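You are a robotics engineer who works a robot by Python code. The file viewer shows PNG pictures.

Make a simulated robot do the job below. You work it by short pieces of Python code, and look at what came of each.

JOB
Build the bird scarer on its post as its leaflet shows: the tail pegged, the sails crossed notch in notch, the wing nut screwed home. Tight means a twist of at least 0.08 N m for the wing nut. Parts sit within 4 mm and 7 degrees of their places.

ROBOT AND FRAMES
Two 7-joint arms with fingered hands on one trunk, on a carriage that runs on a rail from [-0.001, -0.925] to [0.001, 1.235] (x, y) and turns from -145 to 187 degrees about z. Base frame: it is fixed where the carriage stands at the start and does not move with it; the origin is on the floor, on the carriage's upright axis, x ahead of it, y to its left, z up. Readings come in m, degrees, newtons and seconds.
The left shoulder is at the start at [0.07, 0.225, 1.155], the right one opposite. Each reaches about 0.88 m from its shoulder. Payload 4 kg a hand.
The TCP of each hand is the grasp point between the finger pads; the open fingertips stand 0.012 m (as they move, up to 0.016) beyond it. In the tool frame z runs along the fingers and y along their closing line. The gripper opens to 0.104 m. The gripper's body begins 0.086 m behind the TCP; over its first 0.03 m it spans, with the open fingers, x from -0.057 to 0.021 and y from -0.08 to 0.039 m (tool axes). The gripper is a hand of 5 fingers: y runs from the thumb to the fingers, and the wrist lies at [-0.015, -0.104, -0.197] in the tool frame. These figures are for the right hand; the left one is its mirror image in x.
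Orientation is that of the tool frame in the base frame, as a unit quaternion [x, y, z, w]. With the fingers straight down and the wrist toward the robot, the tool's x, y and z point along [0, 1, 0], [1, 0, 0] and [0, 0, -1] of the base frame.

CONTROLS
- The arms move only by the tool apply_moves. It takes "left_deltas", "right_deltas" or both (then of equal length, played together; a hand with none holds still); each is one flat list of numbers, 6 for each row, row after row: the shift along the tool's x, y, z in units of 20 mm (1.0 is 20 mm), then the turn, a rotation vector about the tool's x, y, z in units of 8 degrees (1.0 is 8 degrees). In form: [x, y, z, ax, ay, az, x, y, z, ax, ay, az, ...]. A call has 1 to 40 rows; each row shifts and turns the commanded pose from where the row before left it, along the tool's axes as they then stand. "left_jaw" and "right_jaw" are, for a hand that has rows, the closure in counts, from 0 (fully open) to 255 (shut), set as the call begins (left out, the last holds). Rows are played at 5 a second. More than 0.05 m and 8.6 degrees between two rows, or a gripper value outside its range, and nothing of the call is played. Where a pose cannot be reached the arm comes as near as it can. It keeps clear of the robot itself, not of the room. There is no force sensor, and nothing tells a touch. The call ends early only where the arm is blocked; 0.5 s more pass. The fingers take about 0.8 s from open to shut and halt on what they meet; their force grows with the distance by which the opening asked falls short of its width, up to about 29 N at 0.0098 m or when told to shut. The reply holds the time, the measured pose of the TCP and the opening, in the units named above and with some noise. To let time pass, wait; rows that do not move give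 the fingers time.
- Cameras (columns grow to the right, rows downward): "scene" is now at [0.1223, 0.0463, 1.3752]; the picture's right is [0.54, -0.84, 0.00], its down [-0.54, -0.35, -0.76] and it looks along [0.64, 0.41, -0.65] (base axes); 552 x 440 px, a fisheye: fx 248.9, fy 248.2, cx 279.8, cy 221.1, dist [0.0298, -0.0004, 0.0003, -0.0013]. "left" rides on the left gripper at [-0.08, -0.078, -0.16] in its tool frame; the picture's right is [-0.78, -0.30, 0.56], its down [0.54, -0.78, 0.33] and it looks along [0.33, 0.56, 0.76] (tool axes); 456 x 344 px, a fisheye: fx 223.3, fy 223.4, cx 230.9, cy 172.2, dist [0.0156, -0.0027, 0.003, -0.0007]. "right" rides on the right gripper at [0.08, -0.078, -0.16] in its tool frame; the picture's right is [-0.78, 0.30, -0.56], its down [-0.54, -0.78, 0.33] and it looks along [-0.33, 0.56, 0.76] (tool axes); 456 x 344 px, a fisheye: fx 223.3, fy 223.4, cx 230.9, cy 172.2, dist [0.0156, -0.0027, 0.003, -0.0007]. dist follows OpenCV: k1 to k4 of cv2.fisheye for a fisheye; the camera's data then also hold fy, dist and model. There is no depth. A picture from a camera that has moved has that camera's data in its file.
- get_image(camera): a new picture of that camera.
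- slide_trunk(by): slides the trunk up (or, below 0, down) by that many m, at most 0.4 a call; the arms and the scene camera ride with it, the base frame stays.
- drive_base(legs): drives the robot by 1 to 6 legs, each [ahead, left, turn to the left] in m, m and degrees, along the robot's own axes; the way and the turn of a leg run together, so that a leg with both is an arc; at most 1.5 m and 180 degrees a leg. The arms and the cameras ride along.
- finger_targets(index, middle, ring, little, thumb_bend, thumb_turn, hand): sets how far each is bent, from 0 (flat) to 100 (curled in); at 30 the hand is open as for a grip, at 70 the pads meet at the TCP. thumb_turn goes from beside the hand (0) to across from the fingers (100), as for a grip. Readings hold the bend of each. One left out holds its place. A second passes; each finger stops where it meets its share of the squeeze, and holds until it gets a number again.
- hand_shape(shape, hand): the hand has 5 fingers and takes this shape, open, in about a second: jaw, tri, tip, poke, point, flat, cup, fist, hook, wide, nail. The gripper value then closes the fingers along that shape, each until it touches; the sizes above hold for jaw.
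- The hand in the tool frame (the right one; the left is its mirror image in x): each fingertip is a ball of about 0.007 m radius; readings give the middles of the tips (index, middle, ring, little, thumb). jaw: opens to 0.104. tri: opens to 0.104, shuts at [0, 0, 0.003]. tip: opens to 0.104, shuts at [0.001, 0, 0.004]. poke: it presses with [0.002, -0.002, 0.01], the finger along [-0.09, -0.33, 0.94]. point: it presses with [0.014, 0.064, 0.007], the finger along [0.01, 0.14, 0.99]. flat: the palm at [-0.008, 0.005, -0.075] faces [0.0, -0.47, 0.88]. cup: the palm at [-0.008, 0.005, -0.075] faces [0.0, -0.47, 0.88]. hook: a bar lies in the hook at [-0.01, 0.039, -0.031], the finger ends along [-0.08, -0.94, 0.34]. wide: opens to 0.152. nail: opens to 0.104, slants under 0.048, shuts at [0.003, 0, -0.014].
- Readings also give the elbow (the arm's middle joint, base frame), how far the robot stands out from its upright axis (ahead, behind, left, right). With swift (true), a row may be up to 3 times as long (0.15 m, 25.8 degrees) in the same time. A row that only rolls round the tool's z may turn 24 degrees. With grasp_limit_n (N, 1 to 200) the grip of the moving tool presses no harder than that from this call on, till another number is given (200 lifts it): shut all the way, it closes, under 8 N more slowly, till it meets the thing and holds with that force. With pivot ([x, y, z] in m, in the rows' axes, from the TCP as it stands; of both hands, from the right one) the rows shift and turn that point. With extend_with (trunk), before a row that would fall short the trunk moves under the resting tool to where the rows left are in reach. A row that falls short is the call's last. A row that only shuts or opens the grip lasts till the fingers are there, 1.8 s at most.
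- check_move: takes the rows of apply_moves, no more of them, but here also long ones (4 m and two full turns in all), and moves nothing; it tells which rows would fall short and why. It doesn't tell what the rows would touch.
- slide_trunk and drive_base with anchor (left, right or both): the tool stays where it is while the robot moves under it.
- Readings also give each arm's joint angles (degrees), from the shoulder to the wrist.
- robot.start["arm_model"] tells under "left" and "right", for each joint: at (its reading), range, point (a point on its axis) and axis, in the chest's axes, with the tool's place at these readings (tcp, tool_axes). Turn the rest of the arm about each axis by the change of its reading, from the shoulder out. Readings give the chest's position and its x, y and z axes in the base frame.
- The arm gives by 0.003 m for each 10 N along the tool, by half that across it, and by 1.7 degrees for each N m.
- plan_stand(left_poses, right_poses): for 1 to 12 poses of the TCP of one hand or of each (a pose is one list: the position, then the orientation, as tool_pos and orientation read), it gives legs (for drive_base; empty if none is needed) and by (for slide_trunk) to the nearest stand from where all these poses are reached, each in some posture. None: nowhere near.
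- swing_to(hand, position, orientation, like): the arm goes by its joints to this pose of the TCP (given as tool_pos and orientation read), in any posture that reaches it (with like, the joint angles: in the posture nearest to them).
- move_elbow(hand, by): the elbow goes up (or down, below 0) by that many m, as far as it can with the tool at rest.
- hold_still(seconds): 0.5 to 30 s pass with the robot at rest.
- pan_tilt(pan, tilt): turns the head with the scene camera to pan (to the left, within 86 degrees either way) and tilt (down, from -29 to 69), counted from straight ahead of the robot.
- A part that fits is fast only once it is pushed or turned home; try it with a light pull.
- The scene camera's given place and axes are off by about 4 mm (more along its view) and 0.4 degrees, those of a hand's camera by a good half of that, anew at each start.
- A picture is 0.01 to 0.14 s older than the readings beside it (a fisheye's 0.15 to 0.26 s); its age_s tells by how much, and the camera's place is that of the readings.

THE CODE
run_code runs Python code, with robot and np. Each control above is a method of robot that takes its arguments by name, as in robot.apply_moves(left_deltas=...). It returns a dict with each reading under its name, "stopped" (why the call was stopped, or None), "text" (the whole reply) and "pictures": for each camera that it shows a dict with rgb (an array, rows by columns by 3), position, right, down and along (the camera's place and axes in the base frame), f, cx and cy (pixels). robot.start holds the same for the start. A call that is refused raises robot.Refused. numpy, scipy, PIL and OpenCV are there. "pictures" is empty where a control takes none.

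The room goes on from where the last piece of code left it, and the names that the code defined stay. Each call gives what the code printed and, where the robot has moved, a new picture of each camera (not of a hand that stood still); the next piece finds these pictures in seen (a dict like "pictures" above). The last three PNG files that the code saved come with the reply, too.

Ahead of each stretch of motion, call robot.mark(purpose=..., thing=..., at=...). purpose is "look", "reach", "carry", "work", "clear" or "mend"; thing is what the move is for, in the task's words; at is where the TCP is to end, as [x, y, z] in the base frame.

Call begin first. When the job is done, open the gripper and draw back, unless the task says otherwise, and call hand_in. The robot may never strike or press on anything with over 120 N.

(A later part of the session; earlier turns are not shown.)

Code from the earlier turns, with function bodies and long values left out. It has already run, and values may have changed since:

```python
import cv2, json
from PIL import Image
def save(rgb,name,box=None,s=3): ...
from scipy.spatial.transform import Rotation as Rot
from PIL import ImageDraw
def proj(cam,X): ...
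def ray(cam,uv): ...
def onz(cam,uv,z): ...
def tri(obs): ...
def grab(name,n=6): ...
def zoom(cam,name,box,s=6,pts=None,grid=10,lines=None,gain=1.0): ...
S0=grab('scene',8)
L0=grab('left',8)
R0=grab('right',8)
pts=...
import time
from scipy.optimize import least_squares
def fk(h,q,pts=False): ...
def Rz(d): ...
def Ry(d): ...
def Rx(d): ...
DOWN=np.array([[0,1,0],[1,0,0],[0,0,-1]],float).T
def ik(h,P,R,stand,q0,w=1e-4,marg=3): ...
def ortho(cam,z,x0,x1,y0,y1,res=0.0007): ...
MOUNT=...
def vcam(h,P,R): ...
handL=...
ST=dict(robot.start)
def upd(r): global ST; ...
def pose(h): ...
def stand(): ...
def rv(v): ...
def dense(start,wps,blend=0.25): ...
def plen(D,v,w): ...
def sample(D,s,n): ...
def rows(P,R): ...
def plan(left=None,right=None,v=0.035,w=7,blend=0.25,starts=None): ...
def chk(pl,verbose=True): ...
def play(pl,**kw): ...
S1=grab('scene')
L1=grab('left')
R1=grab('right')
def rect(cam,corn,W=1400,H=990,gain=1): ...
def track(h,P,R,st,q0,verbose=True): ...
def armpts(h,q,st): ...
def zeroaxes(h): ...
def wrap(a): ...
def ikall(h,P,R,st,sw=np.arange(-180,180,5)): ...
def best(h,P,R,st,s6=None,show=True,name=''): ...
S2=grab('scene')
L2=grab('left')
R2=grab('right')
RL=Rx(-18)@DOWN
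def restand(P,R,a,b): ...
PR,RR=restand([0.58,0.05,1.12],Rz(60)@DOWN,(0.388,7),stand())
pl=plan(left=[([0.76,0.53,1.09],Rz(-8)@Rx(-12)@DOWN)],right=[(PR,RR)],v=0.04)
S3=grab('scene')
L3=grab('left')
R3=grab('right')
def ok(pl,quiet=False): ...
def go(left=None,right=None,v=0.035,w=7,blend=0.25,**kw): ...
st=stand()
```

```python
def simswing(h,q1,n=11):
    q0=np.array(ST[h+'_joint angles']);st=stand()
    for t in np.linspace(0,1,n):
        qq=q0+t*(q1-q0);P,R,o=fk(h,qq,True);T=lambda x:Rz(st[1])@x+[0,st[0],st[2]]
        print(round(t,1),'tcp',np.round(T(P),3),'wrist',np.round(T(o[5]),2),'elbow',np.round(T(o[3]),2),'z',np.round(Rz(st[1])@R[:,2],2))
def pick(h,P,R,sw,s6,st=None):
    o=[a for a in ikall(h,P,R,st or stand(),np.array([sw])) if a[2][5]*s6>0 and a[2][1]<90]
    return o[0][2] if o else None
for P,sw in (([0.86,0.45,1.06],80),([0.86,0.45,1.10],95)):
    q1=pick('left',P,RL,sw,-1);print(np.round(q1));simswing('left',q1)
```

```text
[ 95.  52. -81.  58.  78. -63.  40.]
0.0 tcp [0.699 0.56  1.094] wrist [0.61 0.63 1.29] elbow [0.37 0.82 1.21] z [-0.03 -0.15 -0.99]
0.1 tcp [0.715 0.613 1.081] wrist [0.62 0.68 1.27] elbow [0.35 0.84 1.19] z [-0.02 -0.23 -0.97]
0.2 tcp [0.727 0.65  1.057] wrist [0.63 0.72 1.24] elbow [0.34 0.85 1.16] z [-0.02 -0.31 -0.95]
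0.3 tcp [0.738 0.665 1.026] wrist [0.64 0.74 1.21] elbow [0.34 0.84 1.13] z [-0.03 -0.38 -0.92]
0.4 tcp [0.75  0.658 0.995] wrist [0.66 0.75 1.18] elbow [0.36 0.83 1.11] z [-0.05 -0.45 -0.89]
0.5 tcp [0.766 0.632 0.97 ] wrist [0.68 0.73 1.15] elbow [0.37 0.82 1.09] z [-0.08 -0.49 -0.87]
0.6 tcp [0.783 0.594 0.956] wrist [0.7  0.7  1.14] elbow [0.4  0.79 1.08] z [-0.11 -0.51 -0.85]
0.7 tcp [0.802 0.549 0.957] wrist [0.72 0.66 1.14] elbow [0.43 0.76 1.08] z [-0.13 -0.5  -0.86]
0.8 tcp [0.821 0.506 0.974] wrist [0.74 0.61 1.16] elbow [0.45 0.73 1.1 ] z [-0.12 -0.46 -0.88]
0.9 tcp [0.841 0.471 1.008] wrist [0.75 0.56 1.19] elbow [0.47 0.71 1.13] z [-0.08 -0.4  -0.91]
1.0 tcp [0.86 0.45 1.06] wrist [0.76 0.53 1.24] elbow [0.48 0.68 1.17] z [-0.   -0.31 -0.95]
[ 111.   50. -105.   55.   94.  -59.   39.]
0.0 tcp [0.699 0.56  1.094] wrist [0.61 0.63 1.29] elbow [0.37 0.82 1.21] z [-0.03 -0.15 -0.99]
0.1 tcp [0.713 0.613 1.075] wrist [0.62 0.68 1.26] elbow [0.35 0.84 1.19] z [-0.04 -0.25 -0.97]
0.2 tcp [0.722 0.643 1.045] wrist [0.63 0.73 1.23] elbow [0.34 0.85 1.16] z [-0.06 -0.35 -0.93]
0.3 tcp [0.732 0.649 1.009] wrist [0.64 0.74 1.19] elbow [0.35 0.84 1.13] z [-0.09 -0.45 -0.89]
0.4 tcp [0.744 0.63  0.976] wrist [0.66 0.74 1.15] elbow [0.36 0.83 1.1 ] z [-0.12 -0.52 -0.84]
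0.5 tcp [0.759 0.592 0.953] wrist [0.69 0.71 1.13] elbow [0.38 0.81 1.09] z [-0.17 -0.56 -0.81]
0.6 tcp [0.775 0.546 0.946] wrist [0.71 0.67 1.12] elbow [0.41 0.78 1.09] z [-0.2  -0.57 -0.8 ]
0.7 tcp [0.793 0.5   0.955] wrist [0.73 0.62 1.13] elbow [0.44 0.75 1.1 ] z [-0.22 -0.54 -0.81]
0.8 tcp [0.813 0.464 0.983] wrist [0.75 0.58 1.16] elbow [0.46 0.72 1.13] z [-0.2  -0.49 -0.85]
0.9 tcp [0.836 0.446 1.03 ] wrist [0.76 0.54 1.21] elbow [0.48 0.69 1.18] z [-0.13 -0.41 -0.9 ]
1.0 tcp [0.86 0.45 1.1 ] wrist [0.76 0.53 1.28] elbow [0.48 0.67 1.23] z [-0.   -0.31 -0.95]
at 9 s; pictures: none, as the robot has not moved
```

```python
quat=lambda R:Rot.from_matrix(R).as_quat().tolist()
P=[0.87,0.44,1.03];q1=pick('left',P,RL,80,-1)
robot.mark(purpose='reach',thing='body of the bird scarer',at=P)
try:
    r=upd(robot.swing_to(hand='left',position=P,orientation=quat(RL),like=q1.tolist()));print(r['text'][:700])
    S4=grab('scene');L4=grab('left');R4=grab('right')
except robot.Refused as e: print('refused',e)
```

```text
t: 14.6
left_tool_pos: [0.8708, 0.4391, 1.0302]
left_orientation: [0.698, 0.698, -0.113, 0.111]
left_gripper_width: 0.1036
left_shape: jaw
left_bend: [30.0, 30.0, 30.0, 30.0, 30.0, 97.0]
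left_fingertips: [[-0.0056, 0.0579, 0.003], [0.0107, 0.0583, 0.0042], [0.0287, 0.0606, 0.0], [0.0435, 0.057, -0.0184], [-0.0003, -0.0588, 0.0022]]
left_joint angles: [-60.8, 137.6, 37.2, 55.1, 122.1, -38.0, 35.0]
left_elbow: [0.4765, 0.6441, 1.2675]
right_tool_pos: [0.3261, -0.0851, 1.1361]
right_orientation: [0.644, 0.765, 0.001, -0.001]
right_gripper_width: 0.1037
right_shape: jaw
right_bend: [30.0, 30.0, 30.0, 30.0, 30.0, 97.0]
right_fingertips: [[0.006, 0.0576, 0.0029], [-0.0108, 0.0596, 0.0037], [-0.027
at 15 s; pictures: scene, left
```

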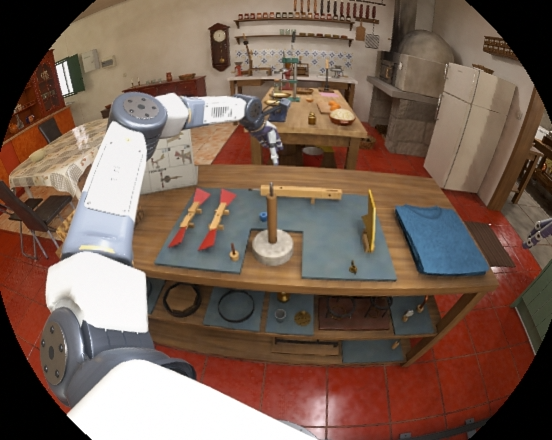

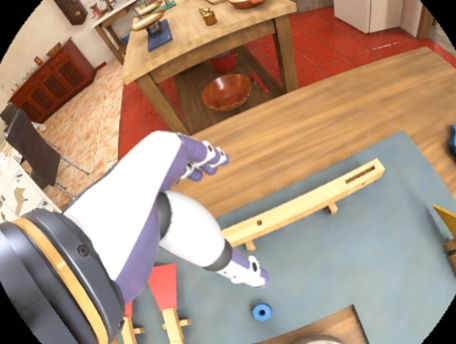

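```python
robot.mark(purpose='mend',thing='arm posture for the body',at=[0.70,0.55,1.08])
go(left=[([0.70,0.55,1.08],RL)],v=0.04)
S5=grab('scene');L5=grab('left')
for P,sw in (([0.72,0.53,1.03],75),([0.72,0.53,1.03],85),([0.74,0.53,1.0],80)):
    q1=pick('left',P,RL,sw,-1);print(np.round(q1));simswing('left',q1,9)
```

```text
left at [0.6988 0.551  1.0797] err mm [-1.2  1.  -0.3] deg [0.4 0.1 0.1] w 0.1036 q [ -5. 112.   5. 102.  95. -48.  54.]
[ 58.  79. -43. 100.  70. -69.  53.]
0.0 tcp [0.699 0.55  1.08 ] wrist [0.59 0.62 1.26] elbow [0.34 0.82 1.28] z [ 0.   -0.3  -0.95]
0.1 tcp [0.701 0.579 1.075] wrist [0.59 0.65 1.26] elbow [0.33 0.83 1.26] z [ 0.02 -0.31 -0.95]
0.2 tcp [0.701 0.598 1.066] wrist [0.59 0.67 1.25] elbow [0.32 0.85 1.24] z [ 0.03 -0.32 -0.95]
0.4 tcp [0.702 0.608 1.055] wrist [0.59 0.68 1.24] elbow [0.32 0.85 1.21] z [ 0.03 -0.34 -0.94]
0.5 tcp [0.704 0.607 1.043] wrist [0.59 0.68 1.22] elbow [0.33 0.85 1.19] z [ 0.02 -0.35 -0.94]
0.6 tcp [0.707 0.597 1.033] wrist [0.6  0.67 1.22] elbow [0.34 0.85 1.16] z [ 0.01 -0.35 -0.94]
0.8 tcp [0.711 0.58  1.027] wrist [0.61 0.65 1.21] elbow [0.35 0.84 1.14] z [ 0.   -0.35 -0.94]
0.9 tcp [0.716 0.557 1.025] wrist [0.61 0.63 1.21] elbow [0.37 0.83 1.13] z [-0.   -0.33 -0.94]
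1.0 tcp [0.72 0.53 1.03] wrist [0.62 0.61 1.21] elbow [0.39 0.81 1.12] z [-0.   -0.31 -0.95]
[ 99.  82. -90. 100.  76. -61.  55.]
0.0 tcp [0.699 0.55  1.08 ] wrist [0.59 0.62 1.26] elbow [0.34 0.82 1.28] z [ 0.   -0.3  -0.95]
0.1 tcp [0.7   0.593 1.075] wrist [0.59 0.66 1.26] elbow [0.32 0.84 1.26] z [ 0.03 -0.33 -0.94]
0.2 tcp [0.699 0.619 1.061] wrist [0.59 0.69 1.24] elbow [0.31 0.85 1.24] z [ 0.04 -0.36 -0.93]
0.4 tcp [0.698 0.628 1.043] wrist [0.59 0.7  1.22] elbow [0.31 0.86 1.21] z [ 0.03 -0.39 -0.92]
0.5 tcp [0.699 0.621 1.027] wrist [0.59 0.7  1.21] elbow [0.31 0.86 1.18] z [ 0.01 -0.41 -0.91]
0.6 tcp [0.703 0.603 1.016] wrist [0.6  0.68 1.2 ] elbow [0.33 0.85 1.17] z [-0.   -0.41 -0.91]
0.8 tcp [0.708 0.578 1.012] wrist [0.61 0.66 1.19] elbow [0.35 0.84 1.16] z [-0.02 -0.4  -0.92]
0.9 tcp [0.714 0.552 1.017] wrist [0.61 0.63 1.2 ] elbow [0.36 0.83 1.15] z [-0.02 -0.37 -0.93]
1.0 tcp [0.72 0.53 1.03] wrist [0.62 0.61 1.21] elbow [0.38 0.82 1.16] z [-0.   -0.31 -0.95]
[ 66.  78. -57.  96.  71. -62.  52.]
0.0 tcp [0.699 0.55  1.08 ] wrist [0.59 0.62 1.26] elbow [0.34 0.82 1.28] z [ 0.   -0.3  -0.95]
0.1 tcp [0.704 0.585 1.073] wrist [0.59 0.66 1.25] elbow [0.33 0.84 1.26] z [ 0.03 -0.32 -0.95]
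0.2 tcp [0.707 0.609 1.059] wrist [0.59 0.68 1.24] elbow [0.32 0.85 1.23] z [ 0.04 -0.34 -0.94]
0.4 tcp [0.71  0.62  1.043] wrist [0.6  0.69 1.22] elbow [0.32 0.85 1.21] z [ 0.04 -0.35 -0.94]
0.5 tcp [0.714 0.618 1.026] wrist [0.6  0.69 1.21] elbow [0.33 0.85 1.18] z [ 0.03 -0.36 -0.93]
0.6 tcp [0.719 0.607 1.011] wrist [0.61 0.68 1.19] elbow [0.34 0.85 1.16] z [ 0.01 -0.37 -0.93]
0.8 tcp [0.725 0.586 1.001] wrist [0.62 0.66 1.18] elbow [0.35 0.84 1.14] z [ 0.   -0.36 -0.93]
0.9 tcp [0.733 0.56  0.997] wrist [0.63 0.64 1.18] elbow [0.37 0.82 1.13] z [-0.   -0.34 -0.94]
1.0 tcp [0.74 0.53 1.  ] wrist [0.64 0.61 1.18] elbow [0.39 0.81 1.13] z [-0.   -0.31 -0.95]
at 17 s; pictures: scene, left
```

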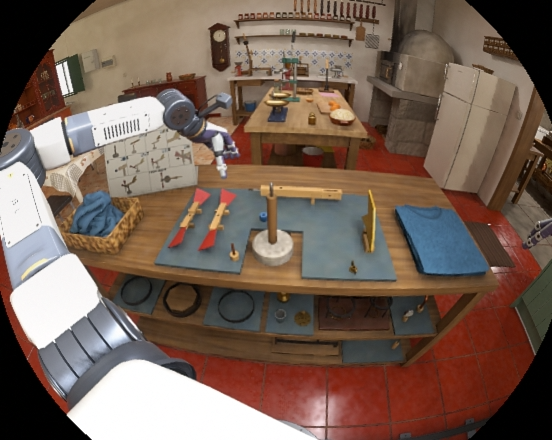

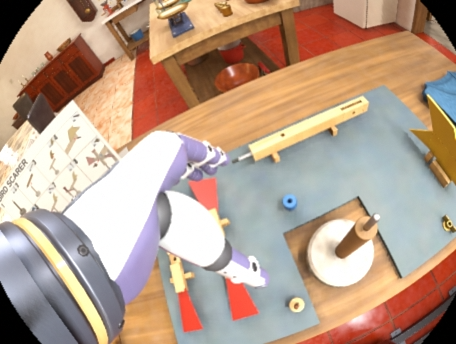

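```python
P=[0.76,0.53,1.02];q1=pick('left',P,RL,75,-1);print(np.round(q1));simswing('left',q1,6)
robot.mark(purpose='reach',thing='body of the bird scarer',at=P)
try:
    r=upd(robot.swing_to(hand='left',position=P,orientation=quat(RL),like=q1.tolist()));print(ST['left_joint angles'],ST['left_elbow'],ST['t'])
    L6=grab('left');S6=grab('scene')
    ok(plan(left=[([0.85,0.45,0.99],RL),([0.893,0.41,0.95],RL),([0.893,0.41,0.88],RL),([0.893,0.41,0.95],RL),([0.75,0.414,1.1],RL),([0.64,0.414,1.1],RL)]))
except robot.Refused as e: print('refused',e)
```

```text
[ 67.  74. -53.  90.  71. -66.  48.]
0.0 tcp [0.699 0.55  1.08 ] wrist [0.59 0.62 1.26] elbow [0.34 0.82 1.28] z [ 0.   -0.3  -0.95]
0.2 tcp [0.71  0.605 1.069] wrist [0.6  0.67 1.25] elbow [0.32 0.84 1.24] z [ 0.04 -0.33 -0.94]
0.4 tcp [0.719 0.626 1.046] wrist [0.6  0.7  1.22] elbow [0.33 0.85 1.19] z [ 0.04 -0.36 -0.93]
0.6 tcp [0.73  0.616 1.022] wrist [0.62 0.69 1.2 ] elbow [0.34 0.85 1.15] z [ 0.02 -0.38 -0.93]
0.8 tcp [0.745 0.58  1.011] wrist [0.64 0.66 1.19] elbow [0.37 0.82 1.13] z [ 0.   -0.36 -0.93]
1.0 tcp [0.76 0.53 1.02] wrist [0.66 0.61 1.2 ] elbow [0.41 0.79 1.12] z [-0.   -0.31 -0.95]
[63.9, 73.8, -49.0, 90.3, 69.8, -67.3, 47.7] [0.4061, 0.7928, 1.1193] 20.2
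left 20 rows ok
at 20 s; pictures: scene, left
```

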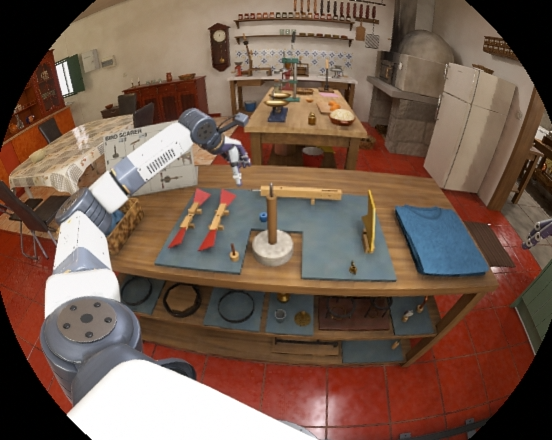

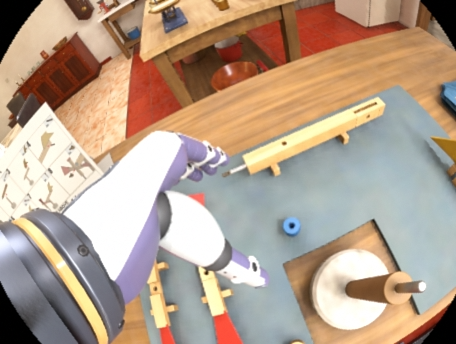

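```python
for c in (S2,S3,S4,S5,S6,R3,R4): print(c['position'],c['along'],c['right'])
handR=handL.copy();handR[:,0]=455-handR[:,0]+6
PIC={'S0':S0,'S1':S1,'S2':S2,'S3':S3,'S6':S6,'L0':L0,'L1':L1,'L2':L2,'L3':L3,'L4':L4,'L5':L5,'L6':L6,'R0':R0,'R1':R1,'R2':R2,'R3':R3}
sift=cv2.SIFT_create(contrastThreshold=0.02,enable_precise_upscale=True)
def rays(cam,UV):
    UV=np.atleast_2d(UV);x=(UV[:,0]-cam['cx'])/cam['f'];y=(UV[:,1]-cam['cy'])/cam['fy'];td=np.hypot(x,y);th=td.copy();k=cam['dist']
    for i in range(8):
        th-=(th*(1+k[0]*th**2+k[1]*th**4+k[2]*th**6+k[3]*th**8)-td)/(1+3*k[0]*th**2+5*k[1]*th**4+7*k[2]*th**6+9*k[3]*th**8)
    s=np.sin(th)/np.maximum(td,1e-12);return np.stack([x*s,y*s,np.cos(th)],-1)
def CR(c):
    U,_,V=np.linalg.svd(np.stack([c['right'],c['down'],c['along']],1));return U@V
FE={}
def feats(n):
    c=PIC[n];g=cv2.cvtColor(np.clip(c['rgb'],0,255).astype(np.uint8),cv2.COLOR_RGB2GRAY)
    m=np.zeros_like(g);cv2.circle(m,(int(c['cx']),int(c['cy'])),245 if n[0]!='S' else 285,255,-1)
    if n[0]!='S':
        hm=np.zeros_like(g);cv2.fillPoly(hm,[(handL if n[0]=='L' else handR).astype(np.int32)],255);m[cv2.dilate(hm,np.ones((17,17)))>0]=0
    kp,de=sift.detectAndCompute(g,m);keep=[i for i,k in enumerate(kp) if k.size<9]
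    uv=np.array([kp[i].pt for i in keep]);de=de[keep];de=np.sqrt(de/de.sum(1,keepdims=True))
    FE[n]=(uv,de,rays(c,uv))
def match(a,b,tol=0.014):
    ca,cb=PIC[a],PIC[b];t=cb['position']-ca['position']
    if np.linalg.norm(t)<0.02: return None
    da=FE[a][2]@CR(ca).T;db=FE[b][2]@CR(cb).T;tn=t/np.linalg.norm(t)
    n=np.cross(tn,da);n/=np.linalg.norm(n,axis=1,keepdims=True)
    E=np.abs(n@db.T);D=np.sqrt(np.maximum(2-2*FE[a][1]@FE[b][1].T,0))
    j=D.argmin(1);i=np.arange(len(j));s=np.sort(D,1)
    g=(s[:,0]<0.85*s[:,1])&(D.argmin(0)[j]==i)&(E[i,j]<tol)&((da@tn)>(db[j]@tn)-0.005)&(np.abs(da@tn)<0.95)&(np.abs(db[j]@tn)<0.95)
    return FE[a][2][i[g]],FE[b][2][j[g]]
for n in PIC: feats(n)
MT={}
names=list(PIC)
for i,a in enumerate(names):
    for b in names[i+1:]:
        m=match(a,b)
        if m is not None and len(m[0])>=8: MT[a,b]=m
print({k:len(v[0]) for k,v in MT.items()})
```

```text
[0.1296 0.3738 1.3752] [ 0.7607  0.066  -0.6458] [ 8.670e-02 -9.962e-01  4.000e-04]
[0.1294 0.3731 1.3724] [ 0.7608  0.0658 -0.6457] [ 8.620e-02 -9.963e-01 -1.000e-04]
[0.1296 0.3732 1.3734] [ 0.7607  0.0658 -0.6458] [ 0.0862 -0.9963  0.    ]
[0.1296 0.3732 1.374 ] [ 0.7607  0.0658 -0.6458] [ 0.0862 -0.9963  0.    ]
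[0.1293 0.3734 1.3753] [ 0.7608  0.0658 -0.6456] [ 8.620e-02 -9.963e-01  1.000e-04]
[ 0.2349 -0.0203  1.2969] [ 0.6038 -0.233  -0.7623] [ 0.423  -0.7169  0.5542]
[ 0.2352 -0.02    1.297 ] [ 0.6038 -0.2329 -0.7623] [ 0.423  -0.7169  0.5542]
{('S0', 'S1'): 196, ('S0', 'S2'): 107, ('S0', 'S3'): 114, ('S0', 'S6'): 102, ('S0', 'L0'): 75, ('S0', 'L1'): 57, ('S0', 'L2'): 16, ('S0', 'L3'): 17, ('S0', 'L5'): 12, ('S0', 'R0'): 39, ('S0', 'R1'): 21, ('S0', 'R2'): 12, ('S0', 'R3'): 54, ('S1', 'S2'): 175, ('S1', 'S3'): 220, ('S1', 'S6'): 161, ('S1', 'L0'): 108, ('S1', 'L1'): 115, ('S1', 'L2'): 64, ('S1', 'L3'): 9, ('S1', 'L5'): 30, ('S1', 'L6'): 27, ('S1', 'R0'): 20, ('S1', 'R1'): 58, ('S1', 'R2'): 29, ('S1', 'R3'): 21, ('S2', 'L0'): 114, ('S2', 'L1'): 53, ('S2', 'L2'): 87, ('S2', 'L3'): 13, ('S2', 'L4'): 18, ('S2', 'L5'): 11, ('S2', 'L6'): 9, ('S2', 'R0'): 34, ('S2', 'R1'): 36, ('S2', 'R2'): 47, ('S2', 'R3'): 30, ('S3', 'L0'): 110, ('S3', 'L1'): 81, ('S3', 'L2'): 83, ('S3', 'L3'): 12, ('S3', 'L4'): 10, ('S3', 'L5'): 17, ('S3', 'L6'): 11, ('S3', 'R0'): 50, ('S3', 'R1'): 86, ('S3', 'R2'): 59, ('S3', 'R3'): 60, ('S6', 'L0'): 93, ('S6', 'L1'): 61, ('S6', 'L2'): 72, ('S6', 'L3'): 14, ('S6', 'L4'): 19, ('S6', 'L5'): 12, ('S6', 'R0'): 50, ('S6', 'R1'): 53, ('S6', 'R2'): 61, ('S6', 'R3'): 56, ('L0', 'L1'): 102, ('L0', 'L2'): 50, ('L0', 'L3'): 19, ('L0', 'L4'): 18, ('L0', 'L5'): 32, ('L0', 'L6'): 18, ('L0', 'R0'): 34, ('L0', 'R1'): 18, ('L0', 'R2'): 41, ('L0', 'R3'): 44, ('L1', 'L2'): 31, ('L1', 'L3'): 13, ('L1', 'L4'): 9, ('L1', 'L5'): 37, ('L1', 'L6'): 30, ('L1', 'R1'): 73, ('L1', 'R3'): 16, ('L2', 'L3'): 115, ('L2', 'L4'): 28, ('L2', 'L5'): 71, ('L2', 'L6'): 59, ('L2', 'R0'): 26, ('L2', 'R1'): 152, ('L2', 'R2'): 25, ('L2', 'R3'): 9, ('L3', 'L4'): 104, ('L3', 'L6'): 140, ('L3', 'R0'): 8, ('L3',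 'R1'): 26, ('L3', 'R2'): 12, ('L4', 'L5'): 121, ('L4', 'L6'): 138, ('L4', 'R2'): 8, ('L5', 'L6'): 193, ('L5', 'R1'): 21, ('L5', 'R2'): 11, ('L6', 'R1'): 14, ('L6', 'R2'): 11, ('R0', 'R1'): 85, ('R0', 'R2'): 86, ('R0', 'R3'): 120, ('R1', 'R2'): 32, ('R1', 'R3'): 50, ('R2', 'R3'): 31}
at 20 s; pictures: none, as the robot has not moved
```

```python
CAL={k:np.zeros(6) for k in 'SLR'}
def corr(c,x):
    R=CR(c);return c['position']+R@x[:3]*1e-3,R@rv(x[3:])
def calib(MT,names,verbose=True):
    idx={n:i for i,n in enumerate(names)}
    def f(x):
        cal={k:x[6*i:6*i+6] for i,k in enumerate('SLR')};po={}
        for n,i in idx.items(): po[n]=corr(PIC[n],cal[n[0]]+x[18+6*i:24+6*i])
        out=[]
        for (a,b),(ra,rb) in MT.items():
            t=po[b][0]-po[a][0];da=ra@po[a][1].T;db=rb@po[b][1].T
            na=np.cross(t,da);nb=np.cross(t,db)
            e=(na*db).sum(1)/np.sqrt((na**2).sum(1)+(nb**2).sum(1))*230/0.25
            out.append(np.sign(e)*np.sqrt(2*np.log1p(e*e/2)))
        pr=[x[:18]/np.array([4,4,5,.4,.4,.4]+[2.3,2.3,3,.23,.23,.23]*2),x[18:]/np.tile([.3,.3,.3,.02,.02,.02],len(idx))]
        return np.concatenate(out+pr)
    x0=np.r_[np.concatenate([CAL[k] for k in 'SLR']),np.zeros(6*len(idx))]
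    s=least_squares(f,x0,x_scale=np.tile([1,1,1,.1,.1,.1],3+len(idx)),max_nfev=25)
    sd=np.sqrt(np.diag(np.linalg.inv(s.jac.T@s.jac)))
    for i,k in enumerate('SLR'): CAL[k]=s.x[6*i:6*i+6];print(k,np.round(CAL[k],2),np.round(sd[6*i:6*i+6],2))
    print('median',np.median(np.abs(s.fun[:-18-6*len(idx)]))*0.25,'pose rms',np.round(s.x[18:].reshape(-1,6).std(0),3))
    return {n:s.x[18+6*i:24+6*i] for n,i in idx.items()}
t0=time.time();DX=calib(MT,names);print(time.time()-t0)
def C(n,own=True):
    c=dict(PIC[n]);p,R=corr(c,CAL[n[0]]+(DX.get(n,0) if own else 0));c['position']=p;c['right'],c['down'],c['along']=R.T;return c
for k,v in pts.items():
    X,e=tri([(C(c),uv) for c,uv in zip(('S0','L0','R0'),v) if uv is not None]);print(k,np.round(X,4),e)
```

```text
S [2.4  1.75 0.14 0.04 0.27 0.08] [0.46 0.84 0.9  0.03 0.03 0.02]
L [-0.77  1.03  1.9  -0.15  0.28  0.09] [0.61 0.52 1.01 0.02 0.03 0.02]
R [-1.43  1.83  0.85 -0.24  0.23  0.16] [0.68 0.57 0.95 0.03 0.03 0.03]
median 0.15312479893979908 pose rms [0.354 0.472 0.237 0.028 0.035 0.029]
36.538100481033325
pin top [0.6447 0.4339 1.0547] [[-0.0, -0.4], [0.5, 0.4], [0.1, -0.1]]
post top [0.6465 0.4352 1.0158] [[-0.1, -0.5], [0.2, 0.4], [0.2, 0.4]]
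mat corner1 [0.5428 0.5159 0.8279] [[-0.1, 0.3], [-0.3, -0.5], [-0.1, 0.1]]
mat corner2 [0.5451 0.3435 0.824 ] [[0.0, 0.0], [-0.0, -0.0], [-0.0, -0.0]]
mat corner3 [0.7285 0.347  0.8286] [[-0.0, -0.0], [-0.2, -0.1], [0.1, 0.3]]
peg tip [0.5938 0.5416 0.8891] [[0.1, 0.1], [-0.2, -0.1], [-0.2, 0.0]]
peg base [0.5914 0.5395 0.8489] [[0.1, -0.1], [0.3, 0.2], [0.0, -0.2]]
bead top [0.7754 0.4789 0.8511] [[-0.0, -0.2], [0.1, 0.2], [0.1, 0.1]]
bar side hole [0.8916 0.2497 0.8659] [[-0.1, -0.1], [0.2, 0.2], [0.2, -0.0]]
bar top hole [0.9047 0.4309 0.8801] [[0.1, 0.0], [0.0, -0.1]]
stud tip [0.9005 0.5445 0.8666] [[-0.7, -0.5], [0.5, 0.3], [0.9, 0.1]]
nut [0.5766 0.1996 0.8385] [[0.2, -0.4], [-0.1, 0.3], [-0.0, 0.5]]
sail1 hole [0.7499 0.6266 0.8623] [[-0.1, 0.1], [0.0, -0.1], [0.1, -0.1]]
sail0 hole [0.794  0.7972 0.8024] [[0.3, 0.3], [-0.3, -0.4]]
tail tip [0.7961 0.1393 0.9573] [[-1.0, -0.5], [-0.2, 1.2]]
tail near [0.6284 0.1408 0.8621] [[-0.2, 0.5], [-0.2, -0.5], [-0.0, -0.2]]
leaf TR [1.155  0.8671 1.0759] [[-0.0, -0.1], [0.1, 0.0]]
leaf BR [1.0082 0.8105 0.8168] [[0.0, -0.2], [0.2, 0.1]]
at 20 s; pictures: none, as the robot has not moved
```

```python
def tile(ims,name,cols=3):
    w=max(i.width for i in ims);h=max(i.height for i in ims);rws=-(-len(ims)//cols)
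    T=Image.new('RGB',(w*min(cols,len(ims)),h*rws))
    for k,i in enumerate(ims): T.paste(i,((k%cols)*w,(k//cols)*h))
    T.save(name)
def around(n,X,r=20,s=12,**kw):
    c=C(n) if isinstance(n,str) else n;u,v=np.round(proj(c,X)[0]).astype(int)
    im=zoom(c,None,(u-r,v-r,u+r,v+r),s,**kw)
    if isinstance(n,str): ImageDraw.Draw(im).text((im.width-30,im.height-14),n,fill=(255,0,255))
    return im
PP=np.array([[0.6447,0.4339,1.0547],[0.6465,0.4352,1.0158],[0.9047,0.4309,0.8801],[0.8916,0.2497,0.8659],[0.9005,0.5445,0.8666],[0.7754,0.4789,0.8511]])
tile([around(n,PP[0]-[0,0,.02],pts=PP,r=22,s=11) for n in ('L2','L3','L5','L6','R2','S3')],'a.png')
tile([around(n,[0.9,0.48,0.87],pts=PP,r=35,s=10) for n in ('L3','L4','L5','L6')],'b.png',2)
tile([around(n,[0.9,0.25,0.87],pts=PP,r=28,s=12) for n in ('L3','L4','L6','R2')],'c.png',2)
```

```text
at 20 s; pictures: a.png, b.png, c.png
```

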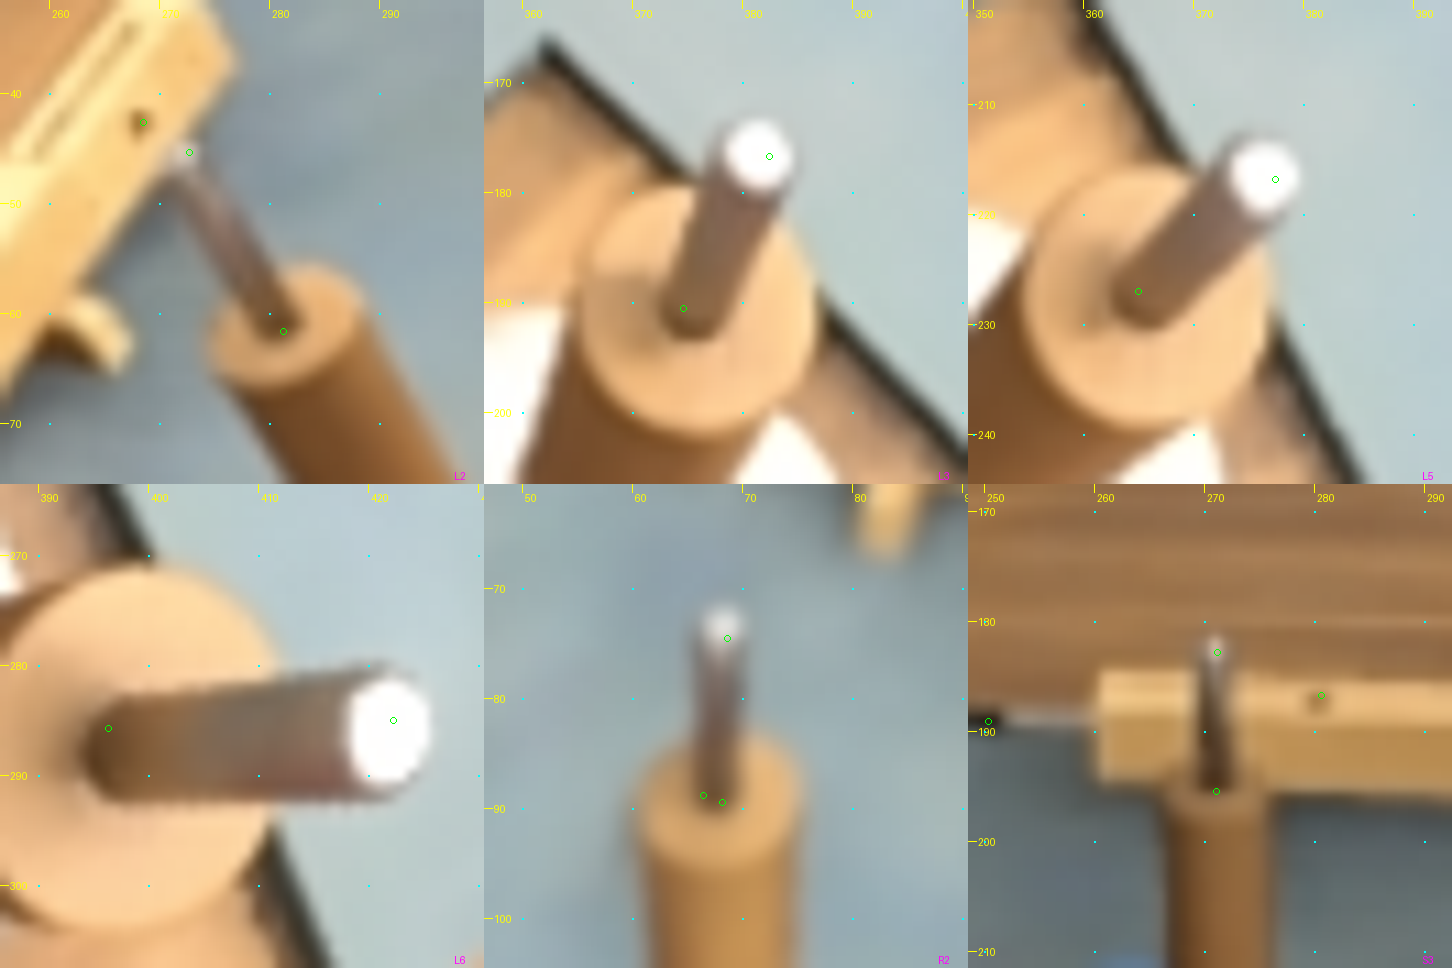

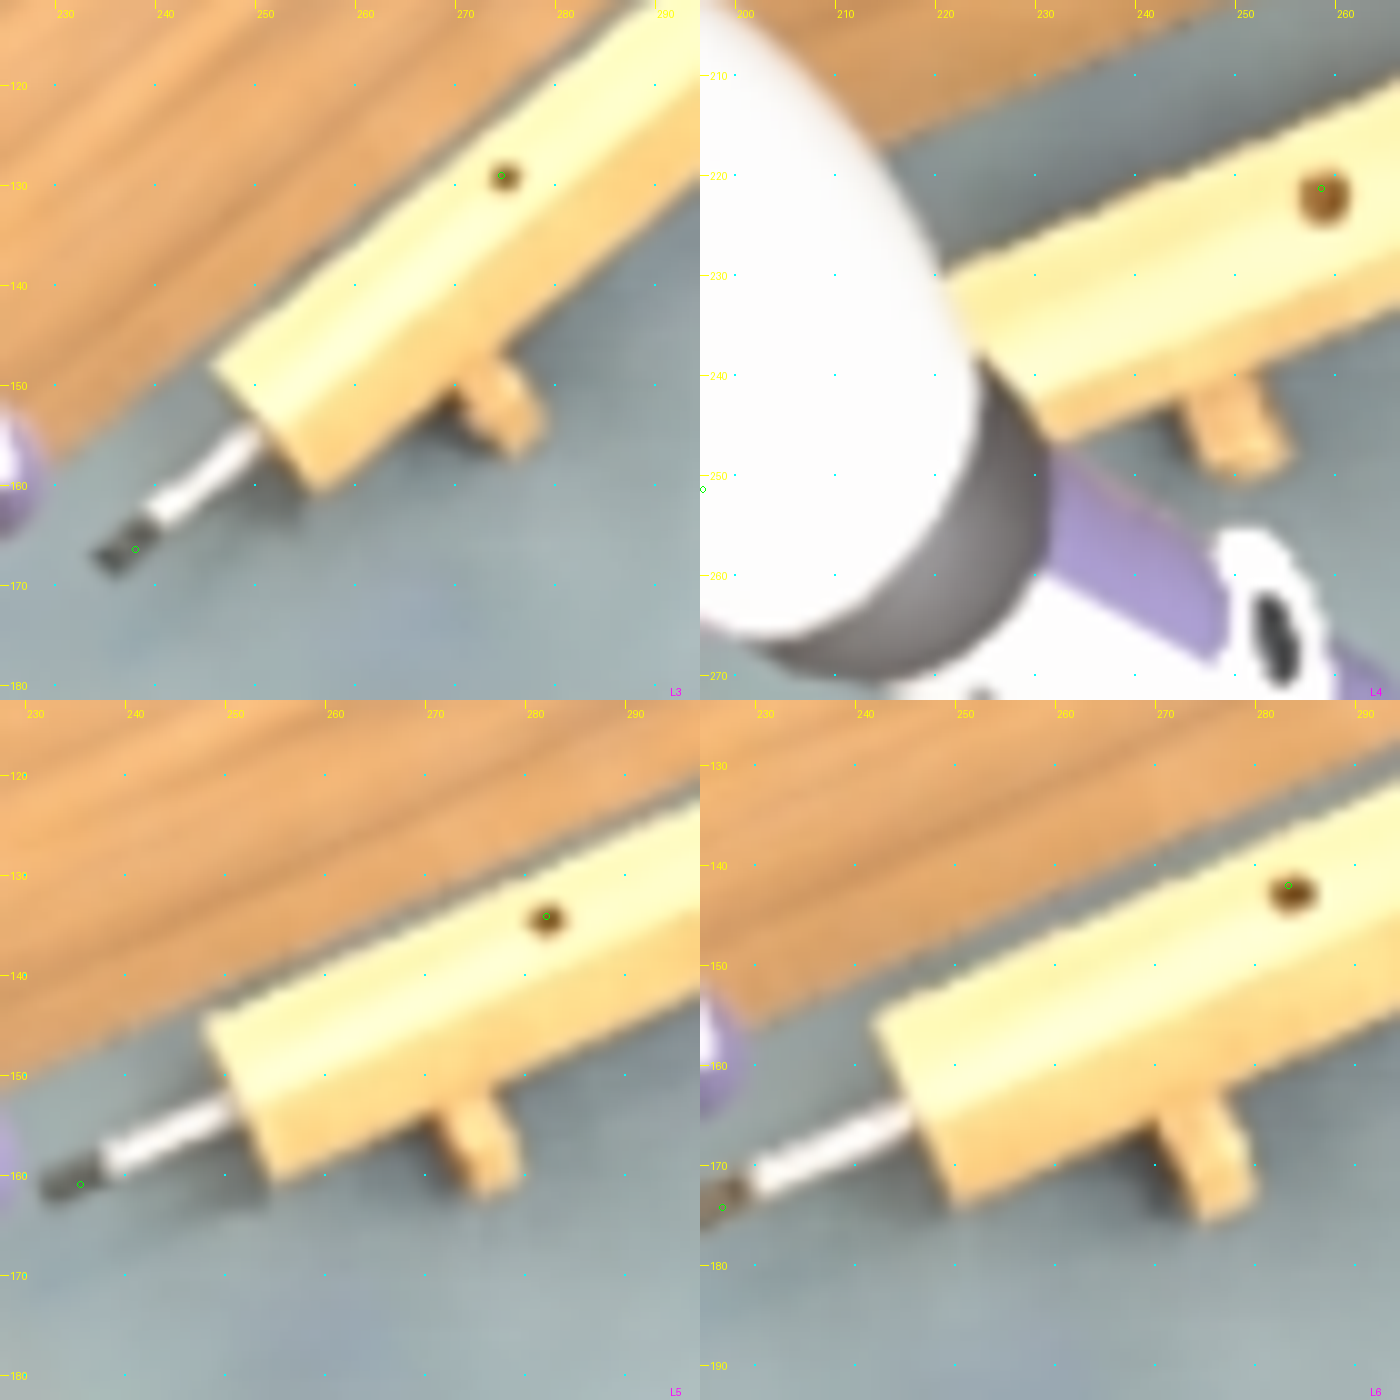

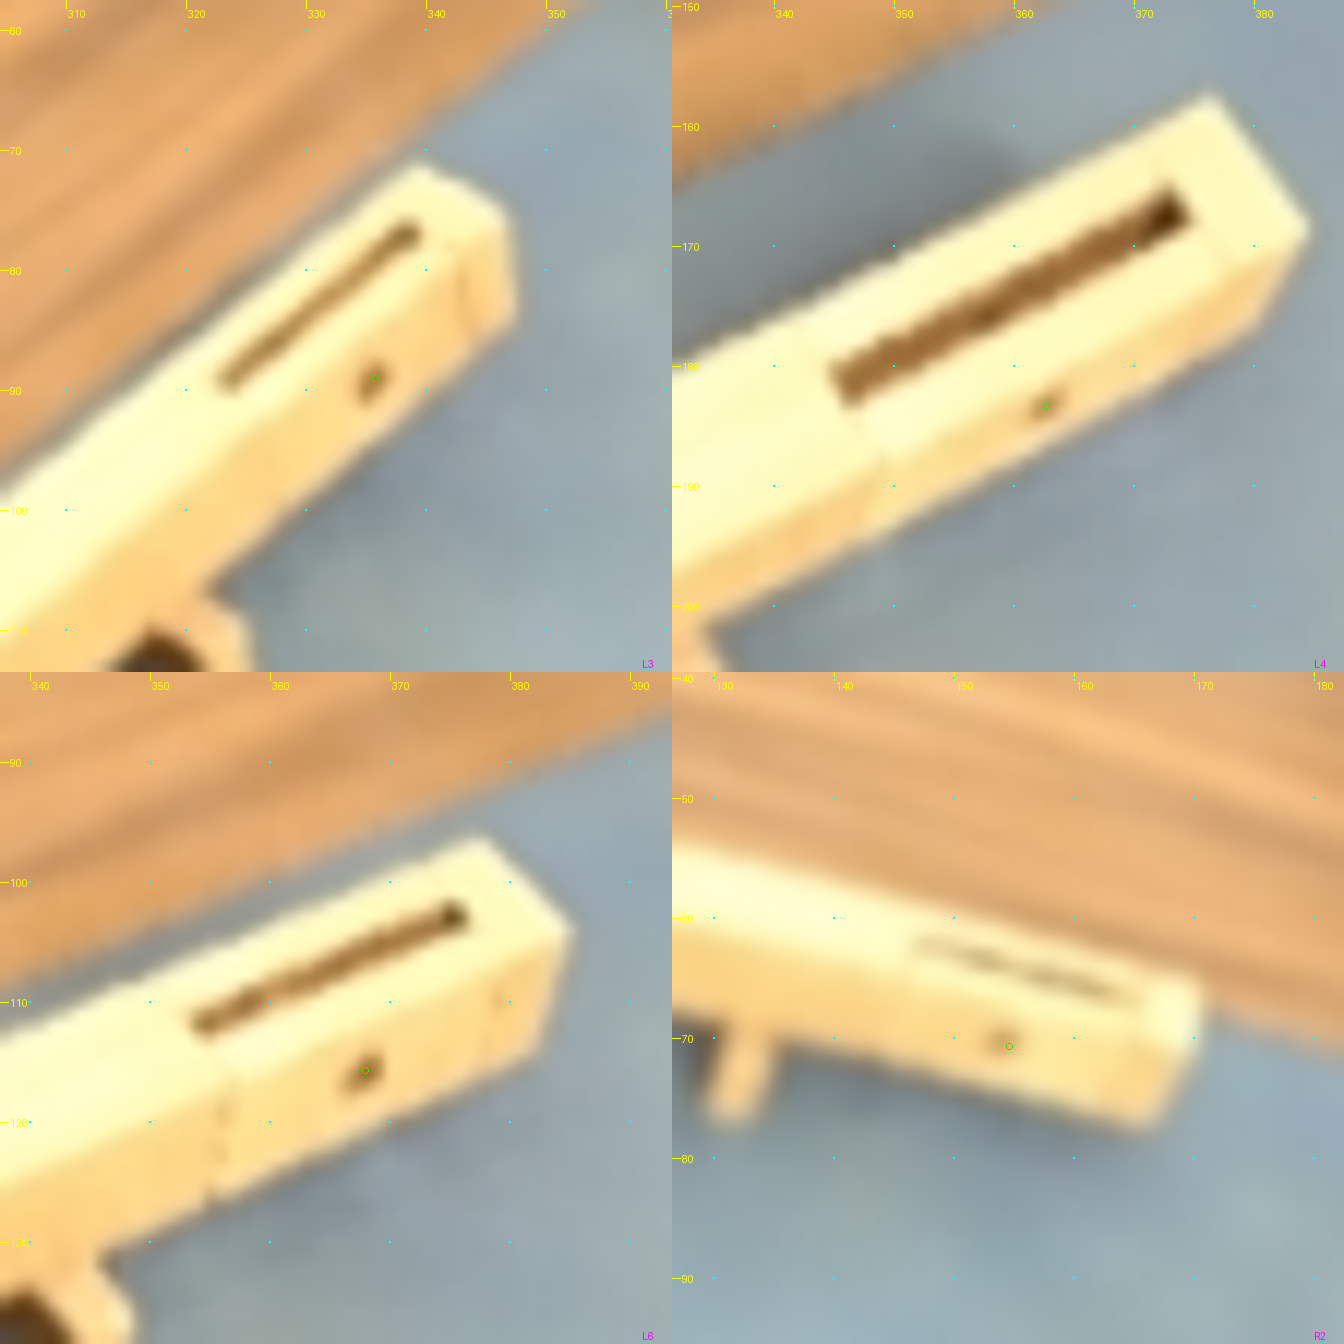

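```python
def T(name='',**obs):
    L=[(C(n),uv) for n,uv in obs.items()];X,_=tri(L)
    s=least_squares(lambda x:np.concatenate([proj(c,x)[0]-uv for c,uv in L]),X,x_scale=1e-3)
    print(name,np.round(s.x,4),np.round(s.fun.reshape(-1,2),1).tolist());return s.x
pin=T('pin top',L2=(272.2,45.6),L3=(381.5,176.5),L5=(376.5,216.6),L6=(421.9,286),R2=(68.2,73.5),L0=(213,56.5),R0=(71.8,23))
ptop=T('post top',L2=(281.5,61),L3=(376,190.5),L5=(366,227.5),L6=(397.5,287.4),R2=(67.8,89.3))
hole=T('pivot hole',L3=(275,129.3),L4=(259,222.4),L5=(282.1,134.5),L6=(283.7,142.8),L0=(226.8,59.2),R0=(130,36.5),S1=(427.2,218.8),S3=(280.3,187.3))
sh=T('side hole',L3=(335.6,89.4),L4=(362.7,183.2),L6=(367.7,116),R2=(154.1,70.3),L0=(273.8,31.3),R0=(171.6,72.2),L2=(268.2,42.8))
s1=T('slot front',L3=(323,89.8),L4=(345.6,182.2),L6=(353.7,112.2),R2=(146.5,62))
s2=T('slot back',L3=(339.3,76.3),L4=(373.9,166.4),L6=(376.2,102.3),R2=(165.2,67))
c1=T('nose top far',L3=(245.5,148.1),L5=(247.8,144.7),L6=(241.6,155.6),L4=(220.3,230.5))
c2=T('nose bot near',L3=(256.5,161),L5=(254.8,161),L6=(250,174.4),L4=(232.2,247.2))
c3=T('end top far',L3=(339.2,71),L4=(376.5,157.3),L6=(377.6,96.2))
c4=T('end top near',L3=(346.7,75.3),L4=(384.7,168.6),L6=(385.2,103.7))
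c5=T('end bot near',L3=(347.6,84),L4=(380.2,176.6),L6=(382.3,114.2))
tip=T('stud tip',L3=(234.5,168),L5=(231.8,162),S1=(394.3,210.6),L0=(202.5,83.5))
thr=T('thread start',L3=(239.7,163.5),L5=(237.7,158.8),L6=(229.7,171.7),S1=(397.6,211.6))
```

```text
pin top [0.6449 0.4349 1.0556] [[-0.2, -0.3], [0.3, 0.4], [0.3, 0.2], [-0.2, -0.5], [-0.1, 0.5], [-0.2, 0.3], [-0.1, -0.7]]
post top [0.6452 0.4353 1.0177] [[-0.1, 0.0], [-0.3, 0.3], [-0.1, 0.1], [0.4, -0.2], [0.1, 0.0]]
pivot hole [0.9031 0.4311 0.8804] [[-0.0, 0.1], [-0.1, -0.1], [0.3, 0.1], [-0.0, -0.1], [0.1, 0.2], [-0.3, -0.0], [0.0, 0.1], [0.3, -0.4]]
side hole [0.8916 0.2504 0.8662] [[0.0, -0.2], [-0.3, 0.3], [0.0, -0.3], [0.3, 0.3], [-0.0, 0.2], [0.1, -0.2], [0.2, -0.0]]
slot front [0.9019 0.2814 0.8815] [[0.1, 0.0], [-0.0, 0.0], [-0.0, -0.1], [-0.1, 0.1]]
slot back [0.9028 0.222  0.8811] [[-0.2, 0.0], [0.2, 0.2], [-0.3, -0.2], [0.2, 0.2]]
nose top far [0.9281 0.5033 0.8593] [[1.6, 0.6], [1.6, 1.1], [2.2, -0.1], [-4.2, -1.5]]
nose bot near [0.9044 0.5023 0.8237] [[1.7, 0.9], [2.0, 0.9], [2.7, -0.1], [-5.1, -1.6]]
end top far [0.9154 0.2062 0.8803] [[0.1, 0.1], [0.2, 0.0], [-0.2, -0.1]]
end top near [0.8909 0.2068 0.881 ] [[0.1, -0.1], [0.0, 0.0], [-0.2, -0.0]]
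end bot near [0.8918 0.2043 0.8489] [[0.2, 0.1], [-0.0, 0.0], [-0.1, -0.2]]
stud tip [0.9046 0.5525 0.8644] [[0.2, -0.0], [0.0, -0.4], [0.4, -0.2], [-0.3, 1.0]]
thread start [0.9055 0.5385 0.8635] [[-0.1, 0.4], [0.1, 0.1], [-0.2, -0.2], [0.6, 0.2]]
at 20 s; pictures: none, as the robot has not moved
```

```python
def shot(tag,cams='SLR',n=6):
    for k in cams: PIC[k+tag]=grab({'S':'scene','L':'left','R':'right'}[k],n);PIC[k+tag]['st']={a:b for a,b in ST.items() if a not in('pictures','text')}
robot.mark(purpose='reach',thing='body of the bird scarer',at=[0.903,0.412,0.915])
go(left=[([0.895,0.42,0.975],RL),([0.903,0.412,0.915],RL)],v=0.03,left_jaw=90)
print(ST['left_elbow'],ST['left_fingertips'])
shot('7','SL')
def tips(h,st=None):
    st=st or ST;return np.array(st[h+'_tool_pos'])+np.array(st[h+'_fingertips'])@Rot.from_quat(st[h+'_orientation']).as_matrix().T
print(np.round(tips('left'),4))
zoom(C('L7'),'a.png',(130,120,456,344),4.4,pts=np.r_[tips('left'),[hole,sh,s1,s2,c3,c4]])
```

```text
left at [0.9042 0.4101 0.9142] err mm [ 1.2 -1.9 -0.8] deg [-0.2 -0.1 -0.1] w 0.0693 q [ 73.  36. -53.  37.  60. -54.  29.]
[0.496, 0.5956, 1.0838] [[-0.0056, 0.0412, 0.0036], [0.0105, 0.0409, 0.0038], [0.0268, 0.0417, -0.0001], [0.0422, 0.0415, -0.0121], [-0.0001, -0.0418, 0.0031]]
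[[0.9454 0.4036 0.9126]
 [0.9451 0.4188 0.9074]
 [0.946  0.4355 0.906 ]
 [0.9458 0.4539 0.9126]
 [0.8624 0.4091 0.9112]]
at 23 s; pictures: scene, left, a.png
```

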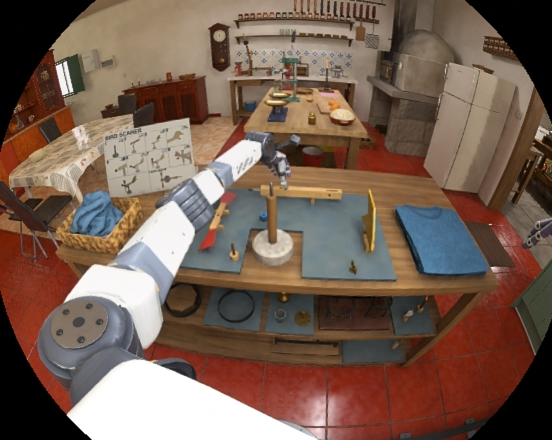

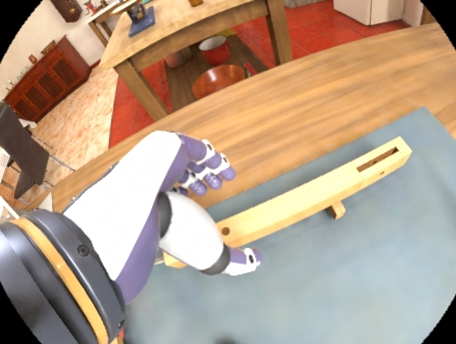

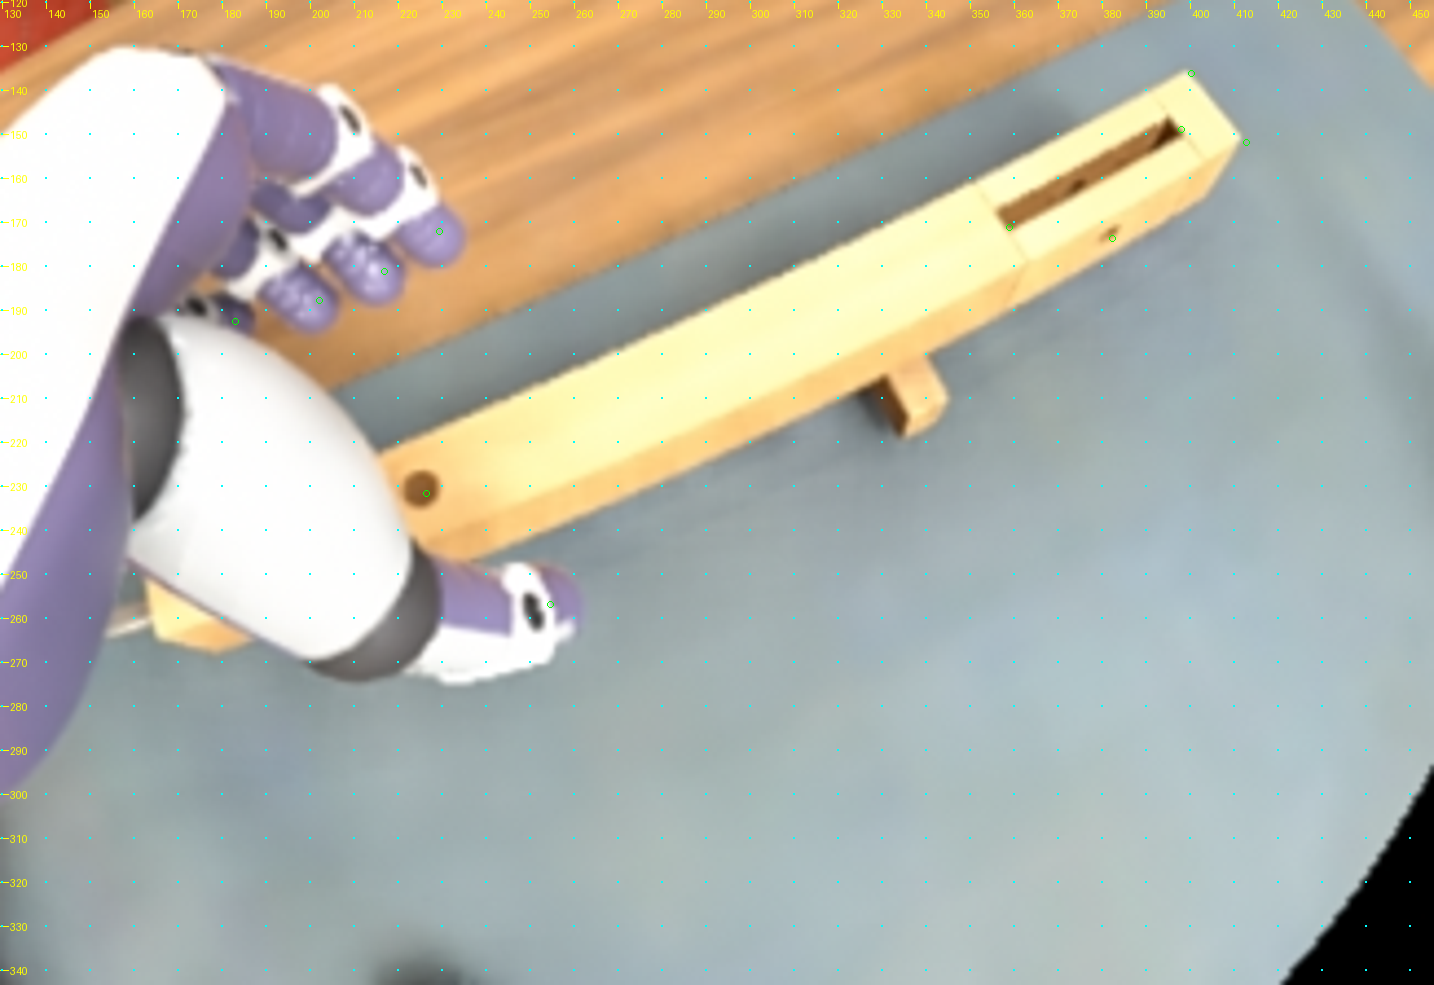

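```python
def toolcam(n):
    c=C(n);p,M=MOUNT['left' if n[0]=='L' else 'right'];c0=PIC[n];R=CR(c0)@M.T
    return c0['position']-R@p,R
def rel(h,d,rot=(0,0,0),n=1,R=None):
    R=pose(h)[1] if R is None else R
    return np.tile(np.r_[R.T@np.array(d)/0.02,R.T@np.array(rot)/8]/n,(n,1))
def jaw(h,val,n=1,**kw):
    r=upd(robot.apply_moves(**{h+'_deltas':[0.0]*6*n,h+'_jaw':val},**kw));print(h,'width',ST[h+'_gripper_width'],ST[h+'_bend'],np.round(np.array(ST[h+'_fingertips'])*1000,1).tolist());return r
robot.mark(purpose='reach',thing='body of the bird scarer',at=[0.903,0.416,0.871])
go(left=[([0.9035,0.416,0.871],RL)],v=0.015)
shot('8','L')
jaw('left',255)
shot('9','SL')
print(pose('left')[0],toolcam('L9')[0],toolcam('L8')[0])
zoom(C('L9'),'a.png',(130,90,456,314),4.4,pts=np.r_[tips('left'),[hole,sh,s1,s2,c3,c4]])
```

```text
left at [0.9023 0.4169 0.8713] err mm [-1.2  0.9  0.3] deg [-0.2  0.1 -0.2] w 0.0693 q [ 70.  35. -52.  34.  61. -49.  26.]
left width 0.0147 [65.0, 66.0, 66.0, 45.0, 61.0, 100.0] [[-9.5, 12.7, 4.0], [10.7, 12.2, 4.2], [27.4, 12.3, 1.5], [42.6, 39.8, -11.8], [-0.8, -19.0, 3.1]]
[0.9021 0.4173 0.8716] [0.90407049 0.41528108 0.86912976] [0.90427282 0.41490408 0.86876033]
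at 26 s; pictures: scene, left, a.png
```

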